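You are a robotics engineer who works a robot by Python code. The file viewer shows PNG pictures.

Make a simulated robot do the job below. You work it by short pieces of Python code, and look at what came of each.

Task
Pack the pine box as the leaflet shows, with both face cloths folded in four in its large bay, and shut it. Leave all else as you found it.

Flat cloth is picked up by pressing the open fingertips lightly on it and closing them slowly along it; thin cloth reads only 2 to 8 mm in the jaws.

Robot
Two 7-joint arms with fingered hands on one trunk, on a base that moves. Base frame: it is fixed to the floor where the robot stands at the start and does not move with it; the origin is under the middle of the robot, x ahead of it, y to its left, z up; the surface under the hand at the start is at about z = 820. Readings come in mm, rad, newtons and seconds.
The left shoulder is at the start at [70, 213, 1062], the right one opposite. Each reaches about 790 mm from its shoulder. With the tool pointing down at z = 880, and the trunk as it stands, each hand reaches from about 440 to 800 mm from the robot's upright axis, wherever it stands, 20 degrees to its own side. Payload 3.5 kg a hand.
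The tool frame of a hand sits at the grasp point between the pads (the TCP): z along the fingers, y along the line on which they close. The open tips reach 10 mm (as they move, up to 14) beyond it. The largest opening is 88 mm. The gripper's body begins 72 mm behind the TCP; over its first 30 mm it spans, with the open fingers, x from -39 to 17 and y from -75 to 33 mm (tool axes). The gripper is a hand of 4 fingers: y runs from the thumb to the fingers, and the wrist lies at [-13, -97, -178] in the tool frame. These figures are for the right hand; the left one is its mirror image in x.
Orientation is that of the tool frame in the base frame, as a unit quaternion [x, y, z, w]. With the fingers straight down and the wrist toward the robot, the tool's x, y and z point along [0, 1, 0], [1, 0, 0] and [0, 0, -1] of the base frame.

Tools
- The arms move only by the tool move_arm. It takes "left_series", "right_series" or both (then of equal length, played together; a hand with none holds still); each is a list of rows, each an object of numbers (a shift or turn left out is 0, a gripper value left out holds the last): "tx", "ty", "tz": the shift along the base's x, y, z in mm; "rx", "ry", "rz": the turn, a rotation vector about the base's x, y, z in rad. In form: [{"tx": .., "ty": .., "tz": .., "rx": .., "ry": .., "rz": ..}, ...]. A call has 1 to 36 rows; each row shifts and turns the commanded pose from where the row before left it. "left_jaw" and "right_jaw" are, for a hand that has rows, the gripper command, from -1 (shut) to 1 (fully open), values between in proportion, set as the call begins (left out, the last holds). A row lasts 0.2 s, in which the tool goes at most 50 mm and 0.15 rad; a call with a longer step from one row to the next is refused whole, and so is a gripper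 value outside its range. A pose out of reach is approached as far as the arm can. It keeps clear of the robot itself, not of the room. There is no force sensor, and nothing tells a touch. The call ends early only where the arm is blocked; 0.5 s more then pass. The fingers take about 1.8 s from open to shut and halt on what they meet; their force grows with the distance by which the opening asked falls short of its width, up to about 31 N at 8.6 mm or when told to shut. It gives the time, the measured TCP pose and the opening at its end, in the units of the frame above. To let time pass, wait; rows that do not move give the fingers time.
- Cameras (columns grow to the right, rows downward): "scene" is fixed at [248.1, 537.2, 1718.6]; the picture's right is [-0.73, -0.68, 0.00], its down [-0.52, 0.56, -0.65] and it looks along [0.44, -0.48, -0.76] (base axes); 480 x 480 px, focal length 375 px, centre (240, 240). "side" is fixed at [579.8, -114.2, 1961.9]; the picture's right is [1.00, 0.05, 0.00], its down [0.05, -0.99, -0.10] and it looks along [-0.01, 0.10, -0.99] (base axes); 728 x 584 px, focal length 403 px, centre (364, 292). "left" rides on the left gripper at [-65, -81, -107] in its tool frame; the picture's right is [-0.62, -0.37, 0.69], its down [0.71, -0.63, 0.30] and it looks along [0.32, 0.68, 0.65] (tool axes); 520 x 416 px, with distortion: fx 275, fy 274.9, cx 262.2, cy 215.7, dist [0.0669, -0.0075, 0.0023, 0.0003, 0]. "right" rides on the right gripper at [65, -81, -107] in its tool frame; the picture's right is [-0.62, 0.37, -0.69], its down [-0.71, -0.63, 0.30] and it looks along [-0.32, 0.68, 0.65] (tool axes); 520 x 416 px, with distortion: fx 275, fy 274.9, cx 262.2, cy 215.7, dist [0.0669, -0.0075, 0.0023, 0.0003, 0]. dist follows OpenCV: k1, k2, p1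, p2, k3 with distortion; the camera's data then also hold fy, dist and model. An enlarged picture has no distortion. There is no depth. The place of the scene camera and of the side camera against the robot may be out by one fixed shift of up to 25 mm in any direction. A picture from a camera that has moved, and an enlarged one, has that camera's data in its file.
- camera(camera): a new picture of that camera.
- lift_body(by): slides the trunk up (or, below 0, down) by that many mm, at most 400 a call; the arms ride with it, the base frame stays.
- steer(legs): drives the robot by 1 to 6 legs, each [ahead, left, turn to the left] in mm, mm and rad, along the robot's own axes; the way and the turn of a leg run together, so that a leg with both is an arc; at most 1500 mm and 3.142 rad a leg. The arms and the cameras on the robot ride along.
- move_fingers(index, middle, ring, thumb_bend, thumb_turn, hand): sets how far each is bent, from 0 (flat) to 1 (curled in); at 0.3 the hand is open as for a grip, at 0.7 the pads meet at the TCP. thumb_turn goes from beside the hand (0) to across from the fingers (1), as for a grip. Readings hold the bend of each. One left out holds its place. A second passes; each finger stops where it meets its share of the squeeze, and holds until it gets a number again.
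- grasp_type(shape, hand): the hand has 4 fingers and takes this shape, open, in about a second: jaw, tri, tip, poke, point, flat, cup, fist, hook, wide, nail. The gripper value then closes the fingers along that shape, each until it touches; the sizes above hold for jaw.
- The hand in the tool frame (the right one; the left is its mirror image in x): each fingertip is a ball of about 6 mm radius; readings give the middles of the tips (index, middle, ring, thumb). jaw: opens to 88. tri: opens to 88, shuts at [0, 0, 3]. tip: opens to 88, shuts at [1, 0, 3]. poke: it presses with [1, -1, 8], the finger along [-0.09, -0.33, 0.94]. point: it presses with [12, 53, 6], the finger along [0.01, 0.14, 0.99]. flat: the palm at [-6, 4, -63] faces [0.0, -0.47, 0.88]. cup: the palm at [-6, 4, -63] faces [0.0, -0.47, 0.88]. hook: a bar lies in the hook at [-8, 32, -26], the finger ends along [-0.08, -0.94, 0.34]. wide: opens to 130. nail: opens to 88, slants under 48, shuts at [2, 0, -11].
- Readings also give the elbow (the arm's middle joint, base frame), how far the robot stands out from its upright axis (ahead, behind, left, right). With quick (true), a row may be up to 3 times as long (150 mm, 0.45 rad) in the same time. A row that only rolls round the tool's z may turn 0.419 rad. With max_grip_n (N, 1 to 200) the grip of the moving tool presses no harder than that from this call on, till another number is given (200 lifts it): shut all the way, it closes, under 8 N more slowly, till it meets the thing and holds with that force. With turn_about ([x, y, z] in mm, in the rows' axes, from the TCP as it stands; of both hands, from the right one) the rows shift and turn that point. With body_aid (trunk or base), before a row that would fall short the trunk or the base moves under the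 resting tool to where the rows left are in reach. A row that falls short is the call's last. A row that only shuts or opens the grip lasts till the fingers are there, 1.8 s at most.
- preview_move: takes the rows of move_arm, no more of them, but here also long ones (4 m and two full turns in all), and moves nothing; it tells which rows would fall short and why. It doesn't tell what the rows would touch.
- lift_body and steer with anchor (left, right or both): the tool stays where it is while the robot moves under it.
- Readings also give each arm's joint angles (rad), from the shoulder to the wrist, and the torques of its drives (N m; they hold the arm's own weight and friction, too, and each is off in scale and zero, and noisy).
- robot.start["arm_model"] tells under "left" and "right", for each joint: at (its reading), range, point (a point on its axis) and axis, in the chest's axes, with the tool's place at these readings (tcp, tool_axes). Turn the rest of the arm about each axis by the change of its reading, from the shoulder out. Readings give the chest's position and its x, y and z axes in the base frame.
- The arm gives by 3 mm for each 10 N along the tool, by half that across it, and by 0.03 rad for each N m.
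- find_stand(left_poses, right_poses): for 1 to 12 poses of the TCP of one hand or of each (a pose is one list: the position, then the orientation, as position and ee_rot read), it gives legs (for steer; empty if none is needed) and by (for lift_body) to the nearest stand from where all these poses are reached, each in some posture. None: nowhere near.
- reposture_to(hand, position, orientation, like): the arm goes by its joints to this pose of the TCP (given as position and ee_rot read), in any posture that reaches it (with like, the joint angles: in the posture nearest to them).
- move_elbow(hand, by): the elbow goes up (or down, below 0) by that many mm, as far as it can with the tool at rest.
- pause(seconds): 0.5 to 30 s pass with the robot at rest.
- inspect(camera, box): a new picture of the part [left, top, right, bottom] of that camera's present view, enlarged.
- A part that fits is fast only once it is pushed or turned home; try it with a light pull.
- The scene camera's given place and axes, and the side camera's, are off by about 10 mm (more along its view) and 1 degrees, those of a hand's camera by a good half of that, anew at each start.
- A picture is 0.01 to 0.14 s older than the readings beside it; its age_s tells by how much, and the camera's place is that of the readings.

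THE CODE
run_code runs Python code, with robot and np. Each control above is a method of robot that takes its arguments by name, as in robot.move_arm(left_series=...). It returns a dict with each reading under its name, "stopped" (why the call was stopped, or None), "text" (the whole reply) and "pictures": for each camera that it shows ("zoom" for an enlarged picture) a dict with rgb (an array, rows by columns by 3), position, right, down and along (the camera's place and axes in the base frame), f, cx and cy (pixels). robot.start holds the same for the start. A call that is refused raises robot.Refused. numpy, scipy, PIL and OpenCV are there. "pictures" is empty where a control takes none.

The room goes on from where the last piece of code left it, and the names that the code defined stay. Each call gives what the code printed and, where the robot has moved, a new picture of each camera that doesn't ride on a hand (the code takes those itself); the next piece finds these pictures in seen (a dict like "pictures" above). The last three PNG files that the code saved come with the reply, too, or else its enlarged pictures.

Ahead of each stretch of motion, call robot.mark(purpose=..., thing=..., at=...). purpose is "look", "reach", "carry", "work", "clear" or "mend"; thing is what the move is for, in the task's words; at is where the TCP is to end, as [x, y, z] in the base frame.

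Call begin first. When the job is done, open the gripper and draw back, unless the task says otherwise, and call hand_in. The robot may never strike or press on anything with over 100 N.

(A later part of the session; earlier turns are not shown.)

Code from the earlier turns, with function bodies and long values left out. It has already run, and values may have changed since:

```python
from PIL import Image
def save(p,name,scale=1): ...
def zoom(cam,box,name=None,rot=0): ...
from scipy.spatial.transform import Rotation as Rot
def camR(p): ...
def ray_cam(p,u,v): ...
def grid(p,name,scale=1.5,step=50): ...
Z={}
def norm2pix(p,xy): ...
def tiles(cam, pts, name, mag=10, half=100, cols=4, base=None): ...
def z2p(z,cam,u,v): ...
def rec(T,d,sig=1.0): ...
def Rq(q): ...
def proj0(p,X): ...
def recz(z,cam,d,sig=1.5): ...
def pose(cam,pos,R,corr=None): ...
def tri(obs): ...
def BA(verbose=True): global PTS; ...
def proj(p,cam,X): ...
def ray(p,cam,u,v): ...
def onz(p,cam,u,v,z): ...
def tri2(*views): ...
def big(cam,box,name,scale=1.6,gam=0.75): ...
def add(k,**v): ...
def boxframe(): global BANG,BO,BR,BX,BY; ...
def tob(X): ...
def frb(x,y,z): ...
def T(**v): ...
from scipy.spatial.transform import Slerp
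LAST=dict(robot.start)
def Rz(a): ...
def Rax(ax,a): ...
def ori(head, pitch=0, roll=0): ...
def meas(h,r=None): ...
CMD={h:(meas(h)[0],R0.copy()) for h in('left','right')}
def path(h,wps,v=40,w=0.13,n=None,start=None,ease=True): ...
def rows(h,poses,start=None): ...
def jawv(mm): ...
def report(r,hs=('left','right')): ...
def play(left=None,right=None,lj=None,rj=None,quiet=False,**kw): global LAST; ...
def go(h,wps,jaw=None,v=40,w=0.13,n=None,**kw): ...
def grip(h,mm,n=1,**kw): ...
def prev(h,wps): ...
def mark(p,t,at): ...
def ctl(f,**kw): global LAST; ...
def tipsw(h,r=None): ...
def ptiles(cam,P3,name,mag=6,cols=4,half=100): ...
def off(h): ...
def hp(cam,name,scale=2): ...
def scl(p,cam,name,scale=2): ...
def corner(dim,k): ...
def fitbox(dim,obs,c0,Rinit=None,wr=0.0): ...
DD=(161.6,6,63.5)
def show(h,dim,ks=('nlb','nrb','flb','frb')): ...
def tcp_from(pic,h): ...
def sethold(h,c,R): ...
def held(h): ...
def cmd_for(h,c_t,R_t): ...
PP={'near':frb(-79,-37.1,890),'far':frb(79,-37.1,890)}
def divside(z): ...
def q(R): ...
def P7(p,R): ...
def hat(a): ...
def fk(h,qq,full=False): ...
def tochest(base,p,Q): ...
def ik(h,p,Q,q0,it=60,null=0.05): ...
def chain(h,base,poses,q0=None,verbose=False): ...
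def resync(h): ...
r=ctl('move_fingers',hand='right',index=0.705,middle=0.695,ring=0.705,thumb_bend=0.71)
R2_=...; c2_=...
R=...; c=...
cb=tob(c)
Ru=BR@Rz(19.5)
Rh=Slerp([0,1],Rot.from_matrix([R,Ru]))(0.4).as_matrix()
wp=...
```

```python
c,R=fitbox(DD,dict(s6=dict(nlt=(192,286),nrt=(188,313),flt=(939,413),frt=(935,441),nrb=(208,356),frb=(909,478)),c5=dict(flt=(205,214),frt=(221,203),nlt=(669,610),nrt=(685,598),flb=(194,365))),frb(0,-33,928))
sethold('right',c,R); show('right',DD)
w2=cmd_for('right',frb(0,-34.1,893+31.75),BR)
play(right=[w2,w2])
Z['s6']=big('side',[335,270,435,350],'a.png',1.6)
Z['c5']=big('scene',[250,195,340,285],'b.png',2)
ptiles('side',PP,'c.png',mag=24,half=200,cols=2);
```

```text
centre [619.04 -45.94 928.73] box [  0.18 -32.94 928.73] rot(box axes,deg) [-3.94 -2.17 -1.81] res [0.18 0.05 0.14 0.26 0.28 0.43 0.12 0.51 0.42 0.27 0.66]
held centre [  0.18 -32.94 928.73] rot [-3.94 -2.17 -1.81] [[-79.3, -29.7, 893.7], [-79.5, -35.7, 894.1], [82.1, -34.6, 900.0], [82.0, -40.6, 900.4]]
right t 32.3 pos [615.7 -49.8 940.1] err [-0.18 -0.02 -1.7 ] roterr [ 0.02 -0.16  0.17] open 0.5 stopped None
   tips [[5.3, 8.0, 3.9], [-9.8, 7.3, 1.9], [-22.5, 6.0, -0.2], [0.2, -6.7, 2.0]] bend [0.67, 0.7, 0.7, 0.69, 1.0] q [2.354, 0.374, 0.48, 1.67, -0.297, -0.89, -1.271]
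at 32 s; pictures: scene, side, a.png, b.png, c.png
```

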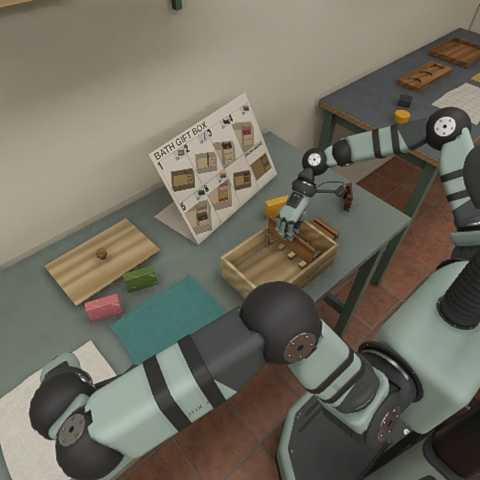

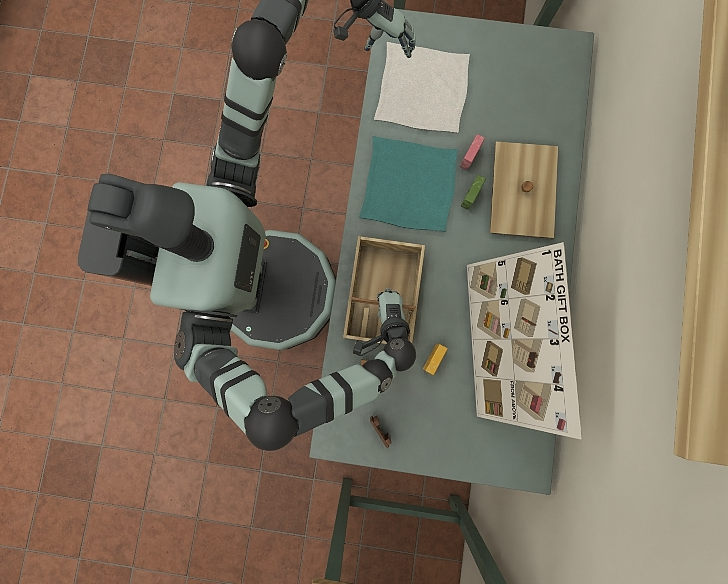

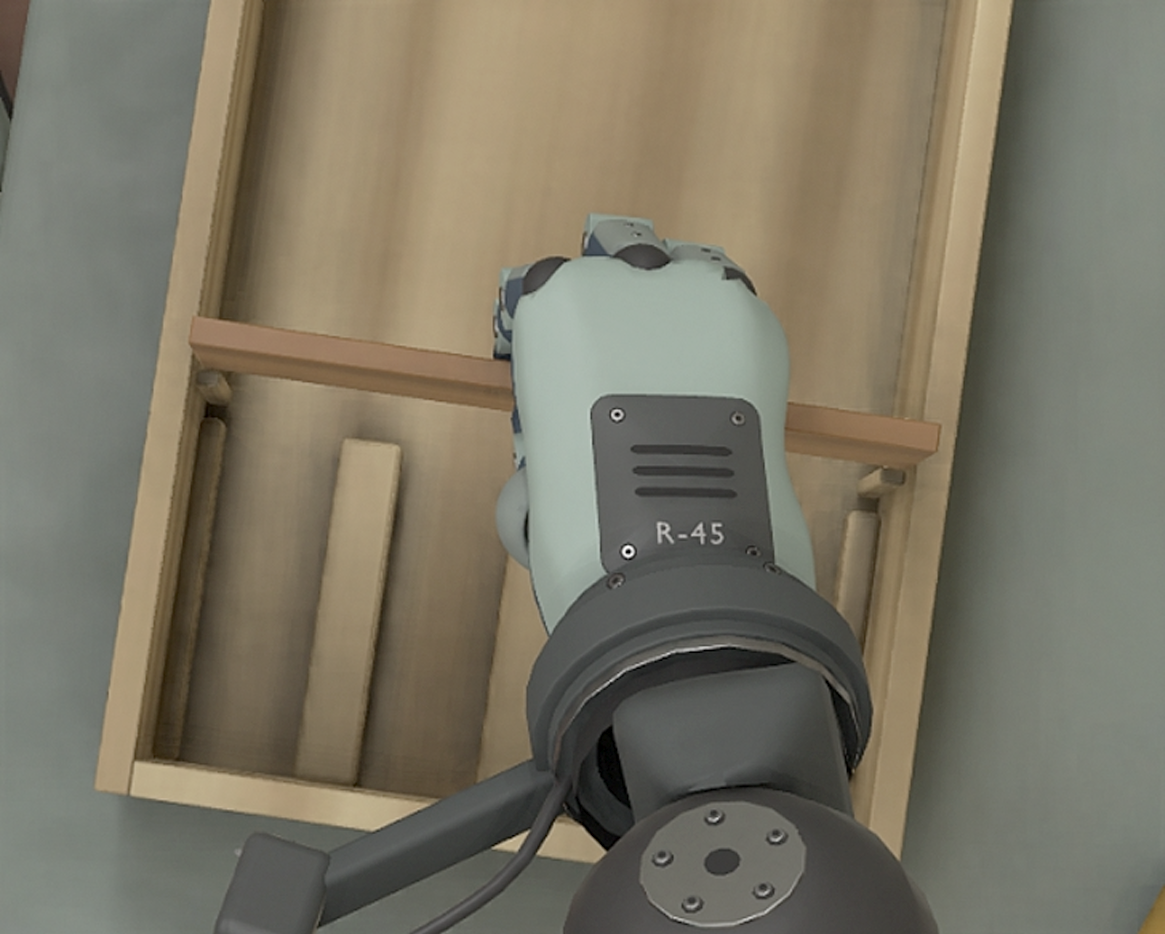

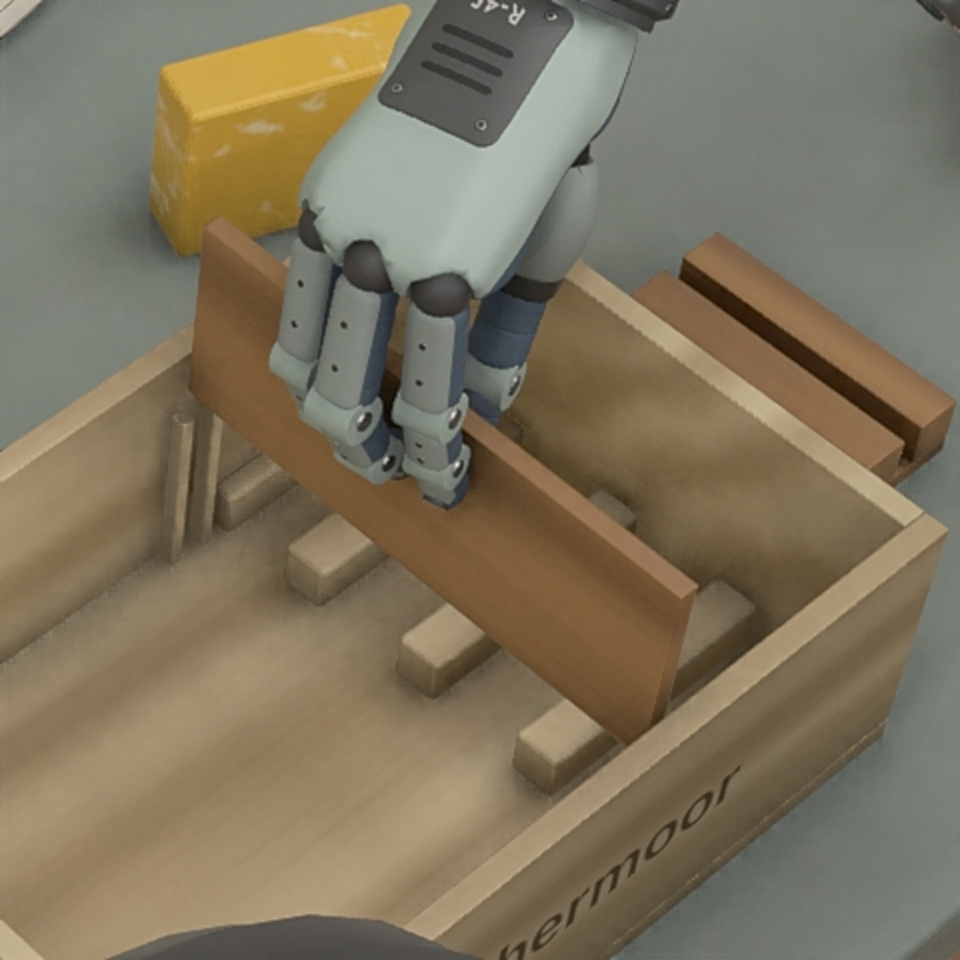

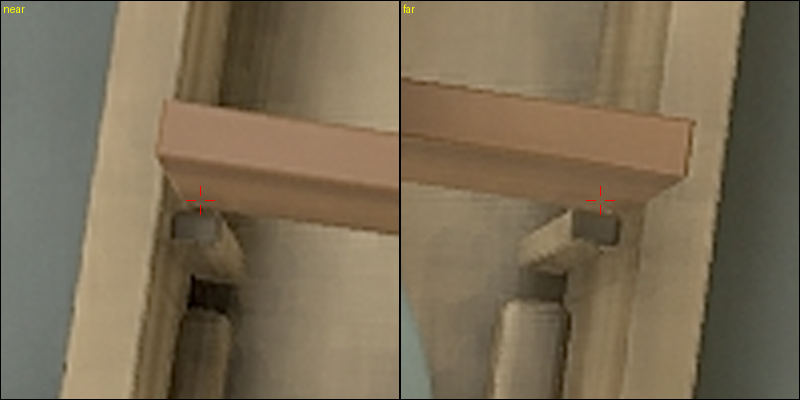

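```python
p,Q=CMD['right']; mark('work','divider',p+BY-[0,0,64])
p1=p+BY*1.0
play(right=[(p1,Q)]+[(p1-[0,0,d],Q) for d in(2,5,9,13)])
Z['s6']=big('side',[335,270,435,350],'a.png',1.6)
Z['c5']=big('scene',[250,195,340,285],'b.png',2)
print(LAST['right_joint torques'])
```

```text
right t 34.4 pos [617.1 -47.9 929.7] err [1.14 0.88 0.9 ] roterr [ 0.03 -0.17  0.28] open 0.4 stopped None
   tips [[5.3, 8.0, 3.9], [-9.8, 7.3, 1.9], [-22.5, 6.0, -0.2], [0.2, -6.7, 2.0]] bend [0.67, 0.7, 0.7, 0.69, 1.0] q [2.328, 0.363, 0.471, 1.665, -0.302, -0.873, -1.288]
[12.67, -0.21, 3.76, -4.05, -0.86, 0.32, -0.05]
at 34 s; pictures: scene, side, a.png, b.png
```

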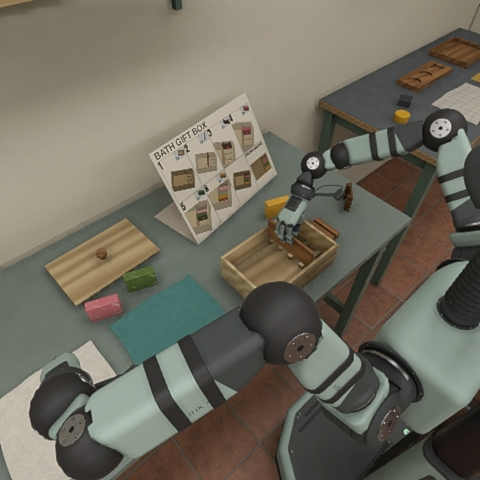

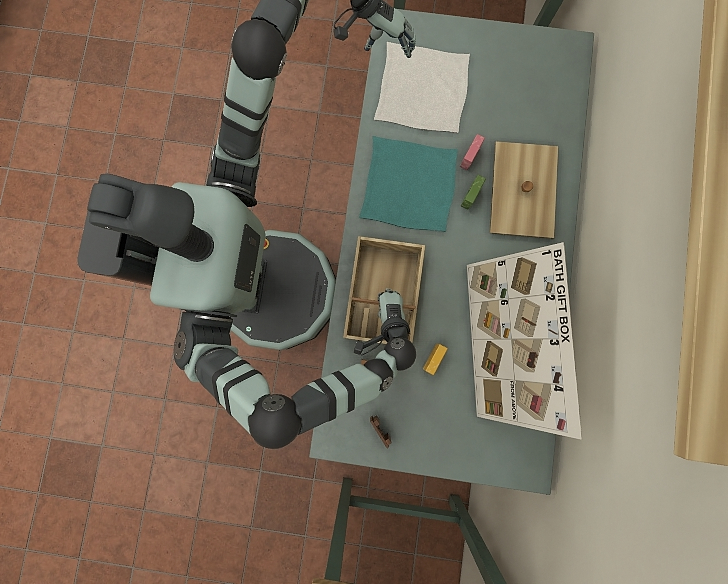

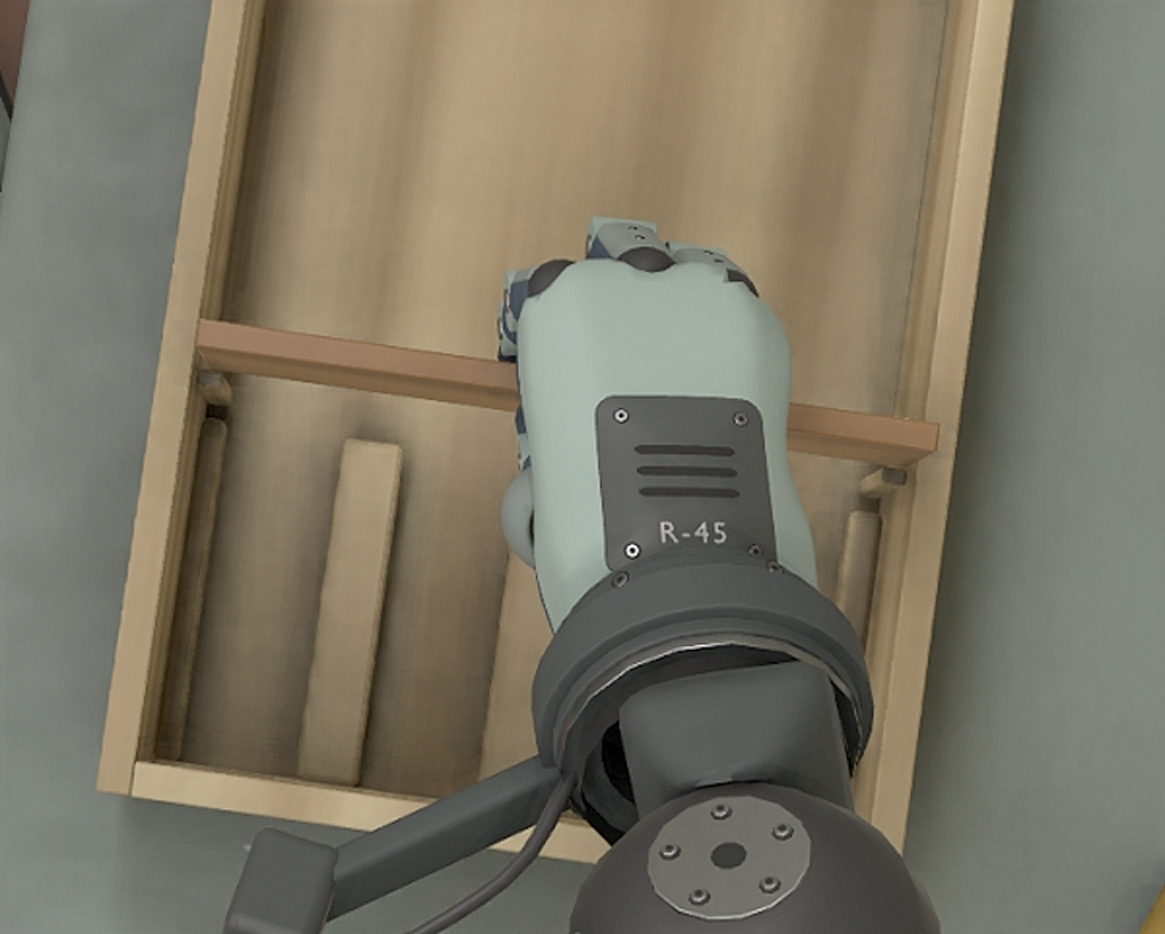

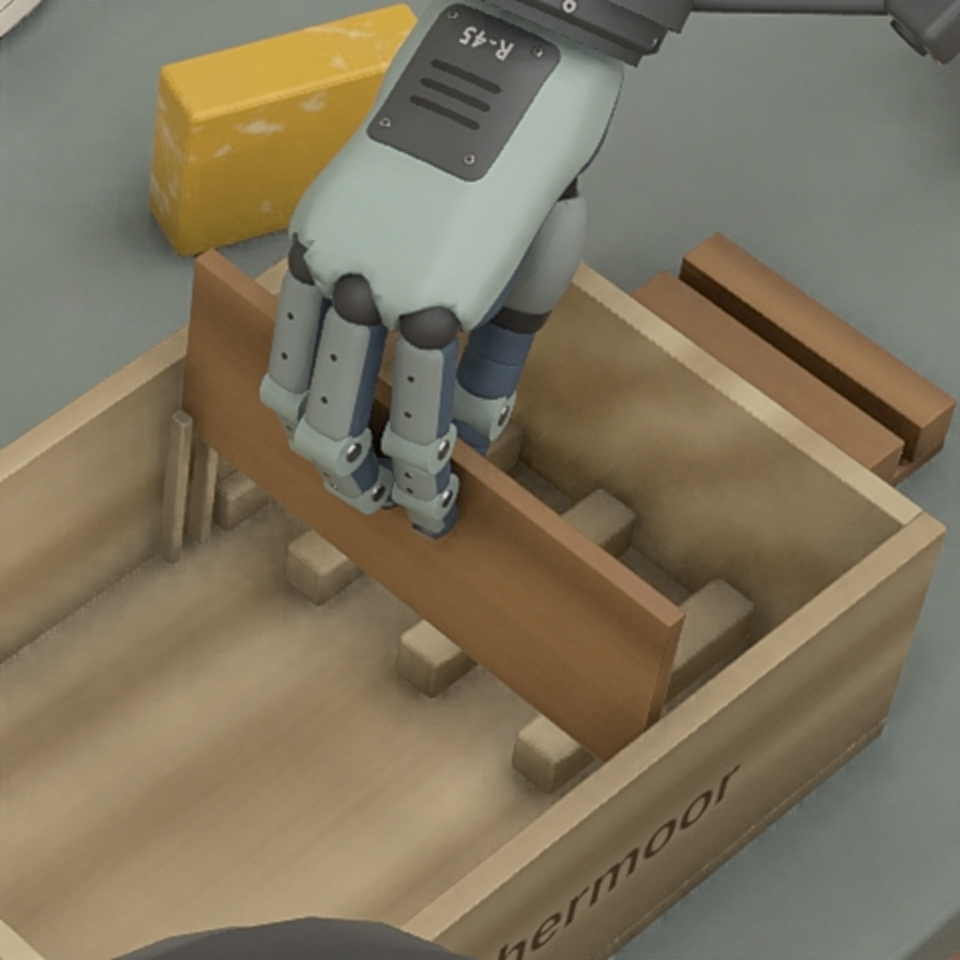

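```python
p,Q=CMD['right']
go('right',[(p-BX*0.6-[0,0,8],Q),(p-BX*0.6-[0,0,54.5],Q)],v=11)
Z['s6']=big('side',[335,270,435,350],'a.png',1.6)
Z['c5']=big('scene',[250,195,340,285],'b.png',2)
Z['r6']=hp('right','c.png')
print(LAST['right_joint torques'])
```

```text
right t 36.1 pos [617.1 -49.  875.5] err [ 1.74 -0.27  1.2 ] roterr [ 0.26 -0.39  0.25] open 1.2 stopped None
   tips [[5.3, 8.0, 3.9], [-8.9, 7.9, 2.9], [-22.5, 6.0, -0.2], [0.2, -7.0, 1.6]] bend [0.67, 0.68, 0.7, 0.69, 1.0] q [2.217, 0.347, 0.454, 1.669, -0.286, -0.782, -1.386]
[11.76, -0.75, 2.87, -2.04, -0.46, 0.16, -0.11]
at 36 s; pictures: scene, side, a.png, b.png, c.png
```

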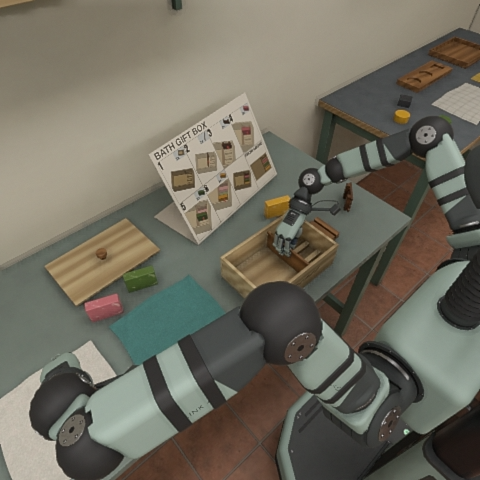

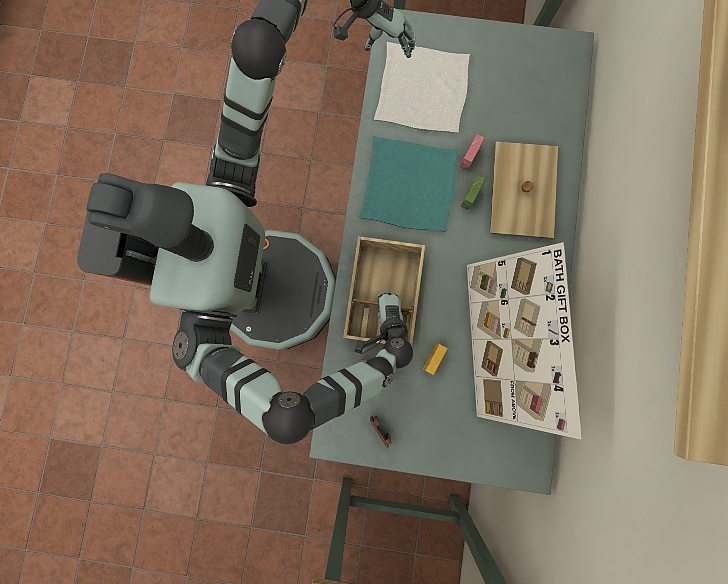

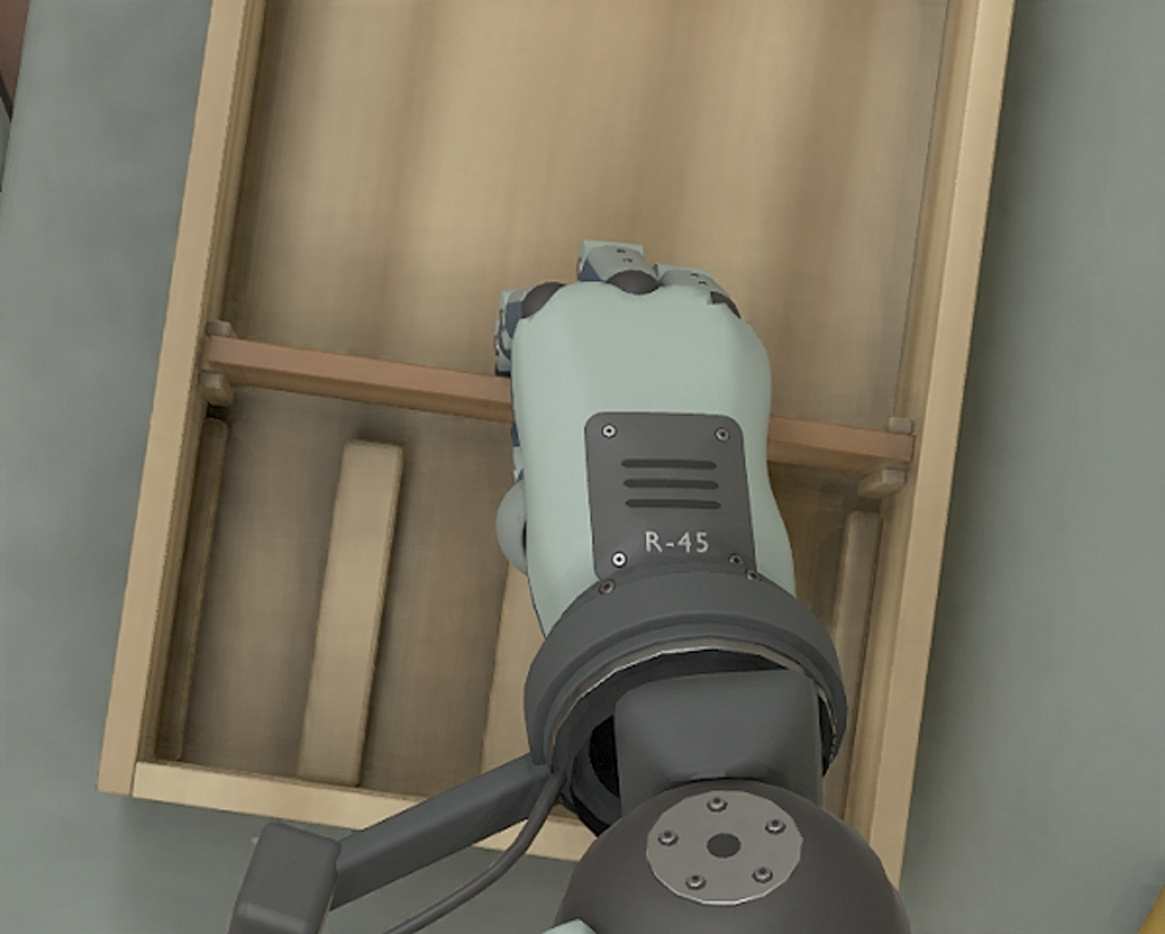

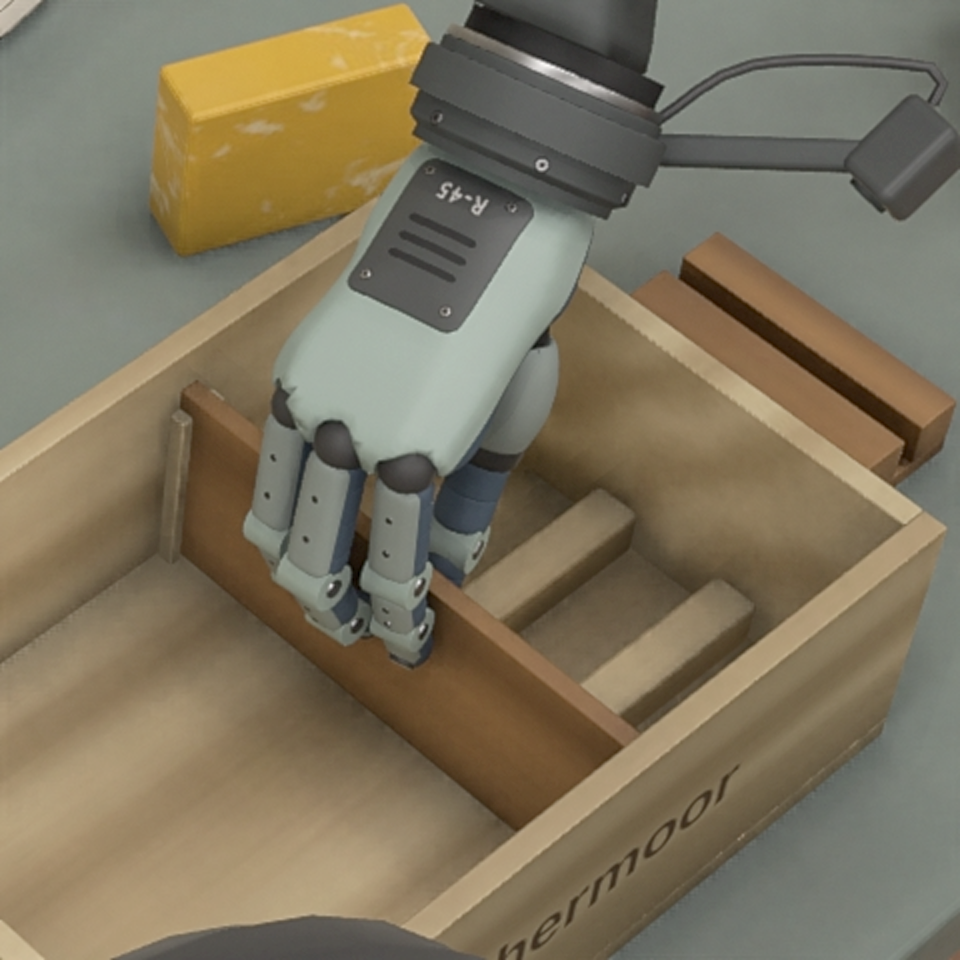

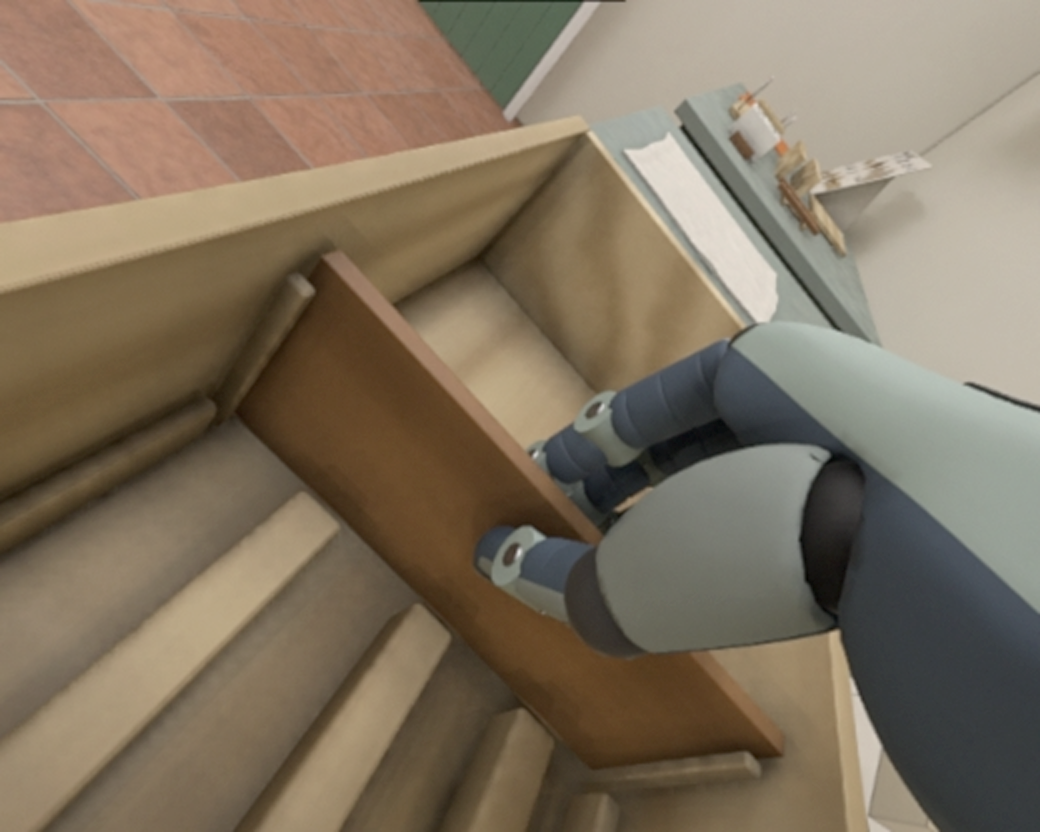

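```python
print('divider top far',tob(T(s6=(914,436),c5=(182,391))[0]))
p,Q=CMD['right']
def tt(X): return Q.T@(X-p)
for n,v in dict(iPIP=dict(r6=(597,410),c5=(418,587)),iDIP=dict(r6=(533,455),c5=(423,633)),tIP=dict(r6=(513,555),c5=(478,549)),iMCP=dict(s6=(541,300),c5=(405,473)),mMCP=dict(s6=(633,281),c5=(338,443))).items():
    X,e=T(**v); print(n,tt(X),round(e,1))
def onplane(z,u,v,x):
    P,d=ray(z,z['cam'],u,v); P=tt(P); d=Q.T@d; return P+d*(x-P[0])/d[0]
for x in(-4,-1): print('mPIP',onplane(Z['c5'],333,588,x),'mDIP',onplane(Z['c5'],355,629,x))
for zz in(-25,-35):
    for n,uv in dict(mPIPout=(612,241),iPIPout=(515,290)).items():
        P,d=ray(Z['s6'],'side',*uv); P=tt(P); d=Q.T@d; print(n,P+d*(zz-P[2])/d[2])
Z['s7']=big('side',[345,395,425,460],'a.png',1.3)
```

```text
divider top far [ 82.29 -30.57 893.18]
iPIP [ 12.79  21.66 -29.28] 0.3
iDIP [11.24 15.41 -9.22] 0.1
tIP [  6.83 -14.7  -15.55] 0.4
iMCP [ 10.74  28.43 -69.52] 0.5
mMCP [ -7.95  32.76 -72.17] 0.5
mPIP [ -4.    35.26 -28.64] mDIP [-4.   23.87 -7.38]
mPIP [ -1.    39.67 -33.16] mDIP [ -1.    28.36 -12.04]
mPIPout [-11.88  40.58 -25.  ]
iPIPout [  9.98  28.82 -25.  ]
mPIPout [-10.1   40.77 -35.  ]
iPIPout [ 11.55  29.13 -35.  ]
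at 36 s; pictures: a.png
```

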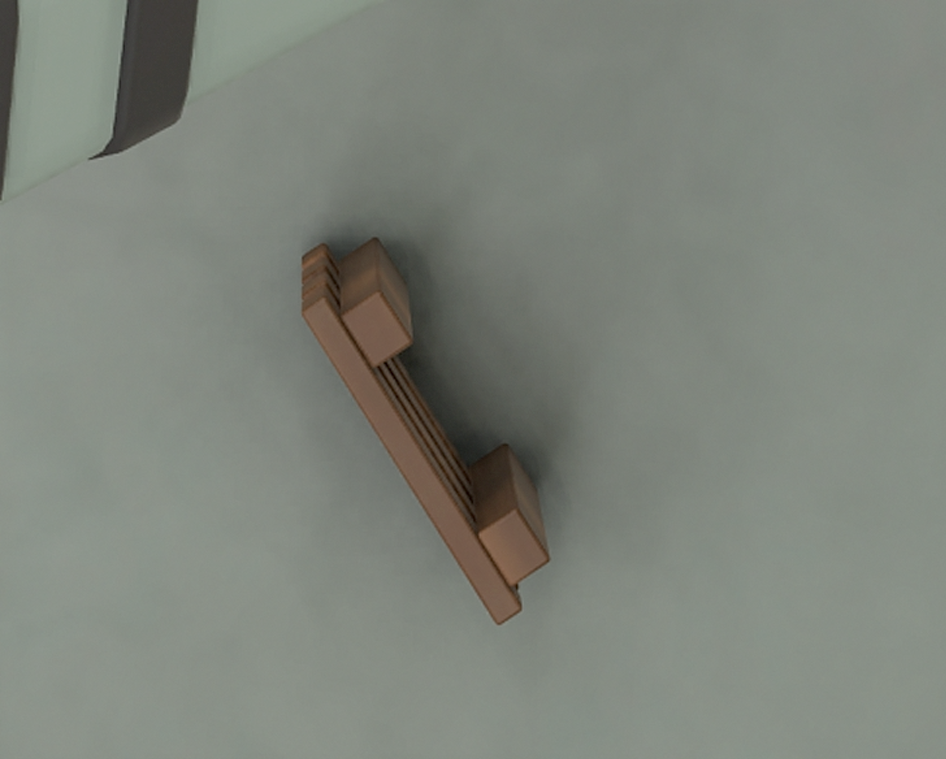

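```python
p,Q=CMD['right']
mark('clear','divider',p+[0,0,50])
r=ctl('move_fingers',hand='right',index=0.58,middle=0.58,ring=0.58,thumb_bend=0.58)
go('right',[(p+[0,0,50],Q)],v=25)
dc=np.mean([PTS['dish_'+k] for k in('no','ni','fo','fi')],0); e=PTS['dish_no']+PTS['dish_ni']-PTS['dish_fo']-PTS['dish_fi']; da=np.degrees(np.arctan2(-e[0],e[1])); print(dc,da)
Qd=ori(da); pd=dc+2*Qd[:,0]; pd[2]=875.5
mark('reach','soap dish',pd)
Qm=Slerp([0,1],Rot.from_matrix([Q,Qd]))
go('right',[(p+[0,-30,72],Qm(0.1).as_matrix()),(pd+[0,30,65],Qm(0.92).as_matrix()),(pd+[0,0,28],Qd)],jaw=32)
Z['r6']=hp('right','a.png')
Z['c5']=big('scene',[305,160,385,240],'b.png',2)
print(LAST['right_shape'])
```

```text
right t 38.0 pos [617.9 -48.7 922.9] err [ 2.54  0.03 -1.4 ] roterr [ 0.01 -0.16  0.06] open 26.6 stopped None
   tips [[5.0, 19.7, 3.4], [-8.7, 19.6, 3.0], [-22.5, 21.5, -0.1], [-3.3, -21.0, 1.7]] bend [0.57, 0.57, 0.57, 0.57, 1.0] q [2.309, 0.367, 0.485, 1.663, -0.278, -0.864, -1.309]
[ 630.46 -386.69  878.52] 36.32854233253943
right t 40.7 pos [ 630.1 -384.3  902. ] err [ 0.83  0.78 -1.5 ] roterr [ 0.05 -0.15  0.03] open 31.6 stopped None
   tips [[6.6, 22.4, 3.9], [-7.3, 21.9, 2.7], [-21.2, -6.8, -46.5], [0.5, -22.7, 1.7]] bend [0.55, 0.55, 0.95, 0.55, 1.0] q [2.716, 0.801, -0.159, 1.686, -0.014, -0.6, -1.332]
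tri
at 41 s; pictures: scene, side, a.png, b.png
```

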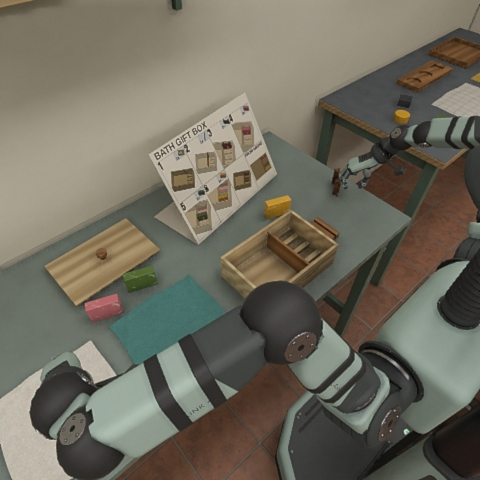

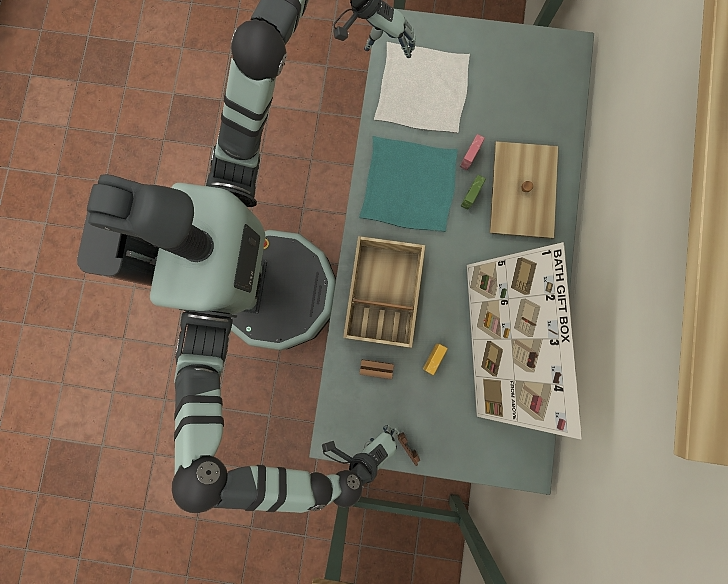

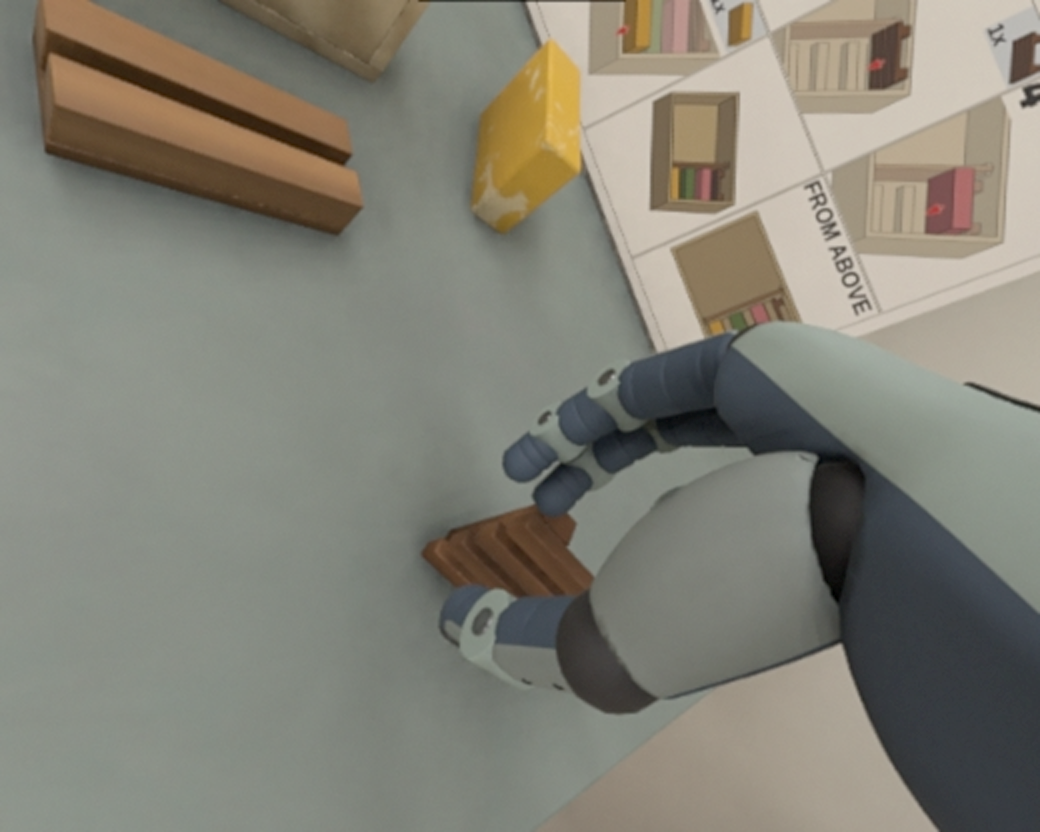

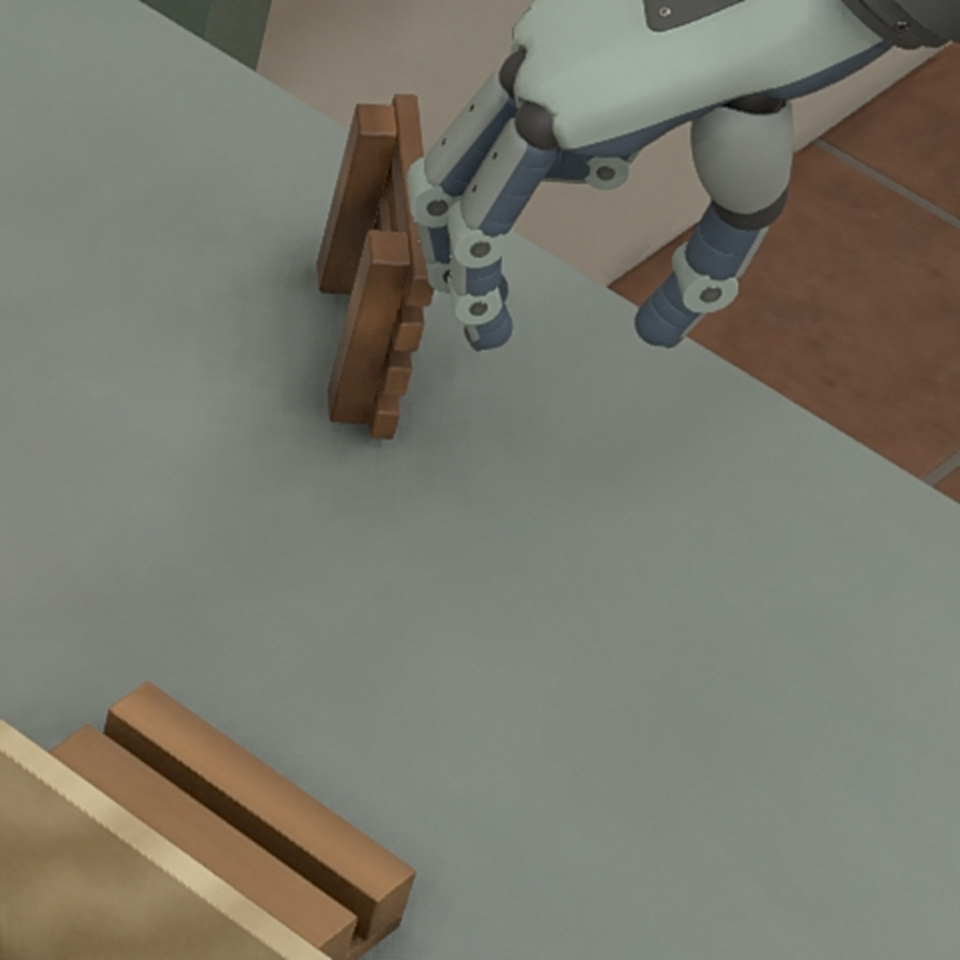

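```python
Z['s7']=big('side',[368,410,448,474],'a.png',1.3)
s0=robot.start['pictures']['side']['rgb'].astype(int); s1=robot.camera(camera='side')['pictures']['side']['rgb'].astype(int)
d=np.abs(s1-s0).sum(2); Image.fromarray(np.clip(d*3,0,255).astype('uint8')[:,300:620]).resize((480,876)).save('b.png')
print(LAST['text'])
```

```text
time: 40.7
left_position: [595.0, 540.9, 1069.2]
left_ee_rot: [0.735, 0.678, 0.0, -0.001]
left_opening: 87.8
left_shape: jaw
left_bend: [0.3, 0.3, 0.3, 0.3, 0.97]
left_fingertips: [[-5.1, 49.3, 1.6], [9.3, 50.0, 3.5], [22.5, 49.2, 0.0], [-0.1, -49.9, 1.1]]
left_joint angles: [2.765, 0.284, -1.321, 1.517, -1.183, -0.543, -0.271]
left_joint torques: [7.36, -9.06, -2.15, -4.59, -0.22, 0.55, -0.02]
left_elbow: [370.2, 344.5, 1313.9]
right_position: [630.1, -384.3, 902.0]
right_ee_rot: [0.451, 0.892, 0.001, 0.001]
right_opening: 31.6
right_shape: tri
right_bend: [0.55, 0.55, 0.95, 0.55, 1.0]
right_fingertips: [[6.6, 22.4, 3.9], [-7.3, 21.9, 2.7], [-21.2, -6.8, -46.5], [0.5, -22.7, 1.7]]
right_joint angles: [2.716, 0.801, -0.159, 1.686, -0.014, -0.6, -1.332]
right_joint torques: [9.08, -7.59, 3.73, -2.96, -0.91, 0.14, 0.0]
right_elbow: [306.8, -404.6, 1231.5]
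right joints allow a turn about the tool's z of: [5.236, -2.967]
trunk travel left (down, up): [-625.0, 215.0]
robot x, y, heading: [168.0, 38.5, -0.081]
stands out: [547.0, 265.0, 592.0, 517.0]
chest position: [167.3, 38.2, 1060.7]
chest axes: [[0.9966, -0.0825, -0.0022], [0.0825, 0.9966, 0.0], [0.0022, -0.0001, 1.0]]
at 41 s; pictures: a.png, b.png
```

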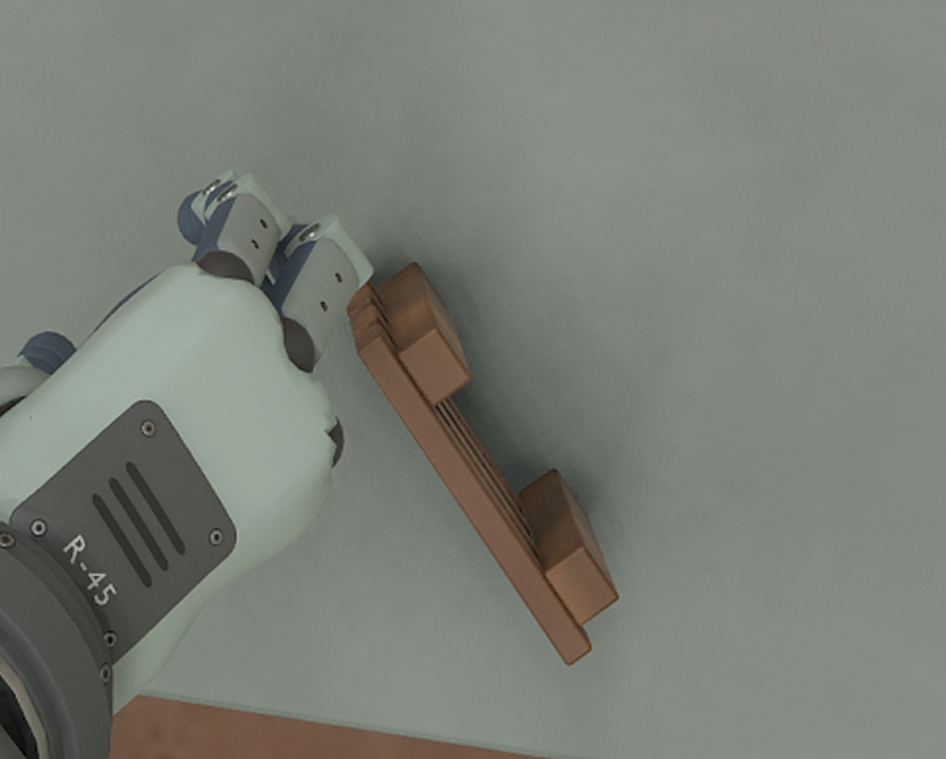

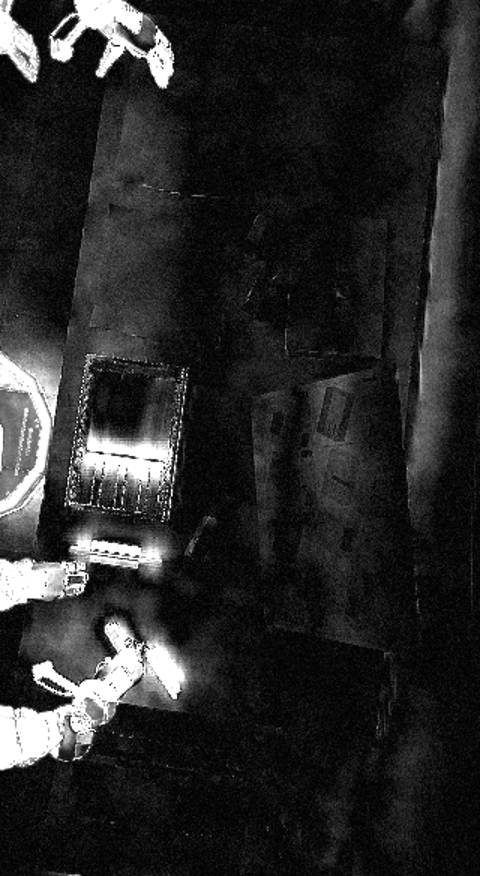

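```python
DP={}
for n,v in dict(no=dict(s7=(358,353),c5=(433,279)),ni=dict(s7=(384,336),c5=(412,278)),fo=dict(s7=(570,667),c5=(417,95)),fi=dict(s7=(593,650),c5=(395,95)),
  f1a=dict(s7=(435,329),c5=(372,265)),f1b=dict(s7=(472,378),c5=(369,231)),f2a=dict(s7=(583,546),c5=(361,136)),f2b=dict(s7=(620,598),c5=(358,105))).items():
    X,e=T(**v); DP[n]=onz(Z['s7'],'side',*v['s7'],878.5); print(n,X,round(e,2),DP[n])
dc=np.mean([DP[k] for k in('no','ni','fo','fi')],0); e=DP['no']+DP['ni']-DP['fo']-DP['fi']; da=np.degrees(np.arctan2(-e[0],e[1])); print(dc,da)
Qd=ori(da); pd=dc+2*Qd[:,0]; pd[2]=876.0
mark('reach','soap dish',pd)
p,Q=CMD['right']
go('right',[(pd+[0,0,26],Qd)],v=30)
Z['r6']=hp('right','a.png')
Z['c5']=big('scene',[295,140,375,220],'b.png',2)
ptiles('right',{k:DP[k] for k in('no','ni','f1a','f1b')},'c.png');
```

```text
no [ 678.76 -398.98  872.72] 1.35 [ 679.5  -396.91  878.5 ]
ni [ 683.81 -395.28  872.48] 1.93 [ 685.02 -392.91  878.5 ]
fo [ 728.02 -463.17  872.91] 2.07 [ 729.16 -460.5   878.5 ]
fi [ 732.94 -459.44  872.32] 2.1 [ 734.01 -456.59  878.5 ]
f1a [ 695.23 -393.21  871.58] 1.77 [ 696.15 -390.7   878.5 ]
f1b [ 703.53 -402.93  873.1 ] 2.03 [ 704.79 -400.64  878.5 ]
f2a [ 729.74 -437.65  871.81] 2.15 [ 730.8  -434.76  878.5 ]
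f2b [ 738.19 -448.1   872.31] 2.28 [ 739.39 -445.24  878.5 ]
[ 706.92 -426.73  878.5 ] 37.776318818914476
right t 42.8 pos [ 707.5 -423.1  898.7] err [ 1.8   2.05 -3.3 ] roterr [-0.    0.   -0.24] open 31.6 stopped None
   tips [[6.6, 22.4, 3.9], [-7.3, 21.9, 2.7], [-21.2, -6.8, -46.5], [0.5, -22.7, 1.7]] bend [0.55, 0.55, 0.95, 0.55, 1.0] q [2.309, 0.761, 0.089, 1.166, -0.11, -0.846, -1.255]
at 43 s; pictures: scene, side, a.png, b.png, c.png
```

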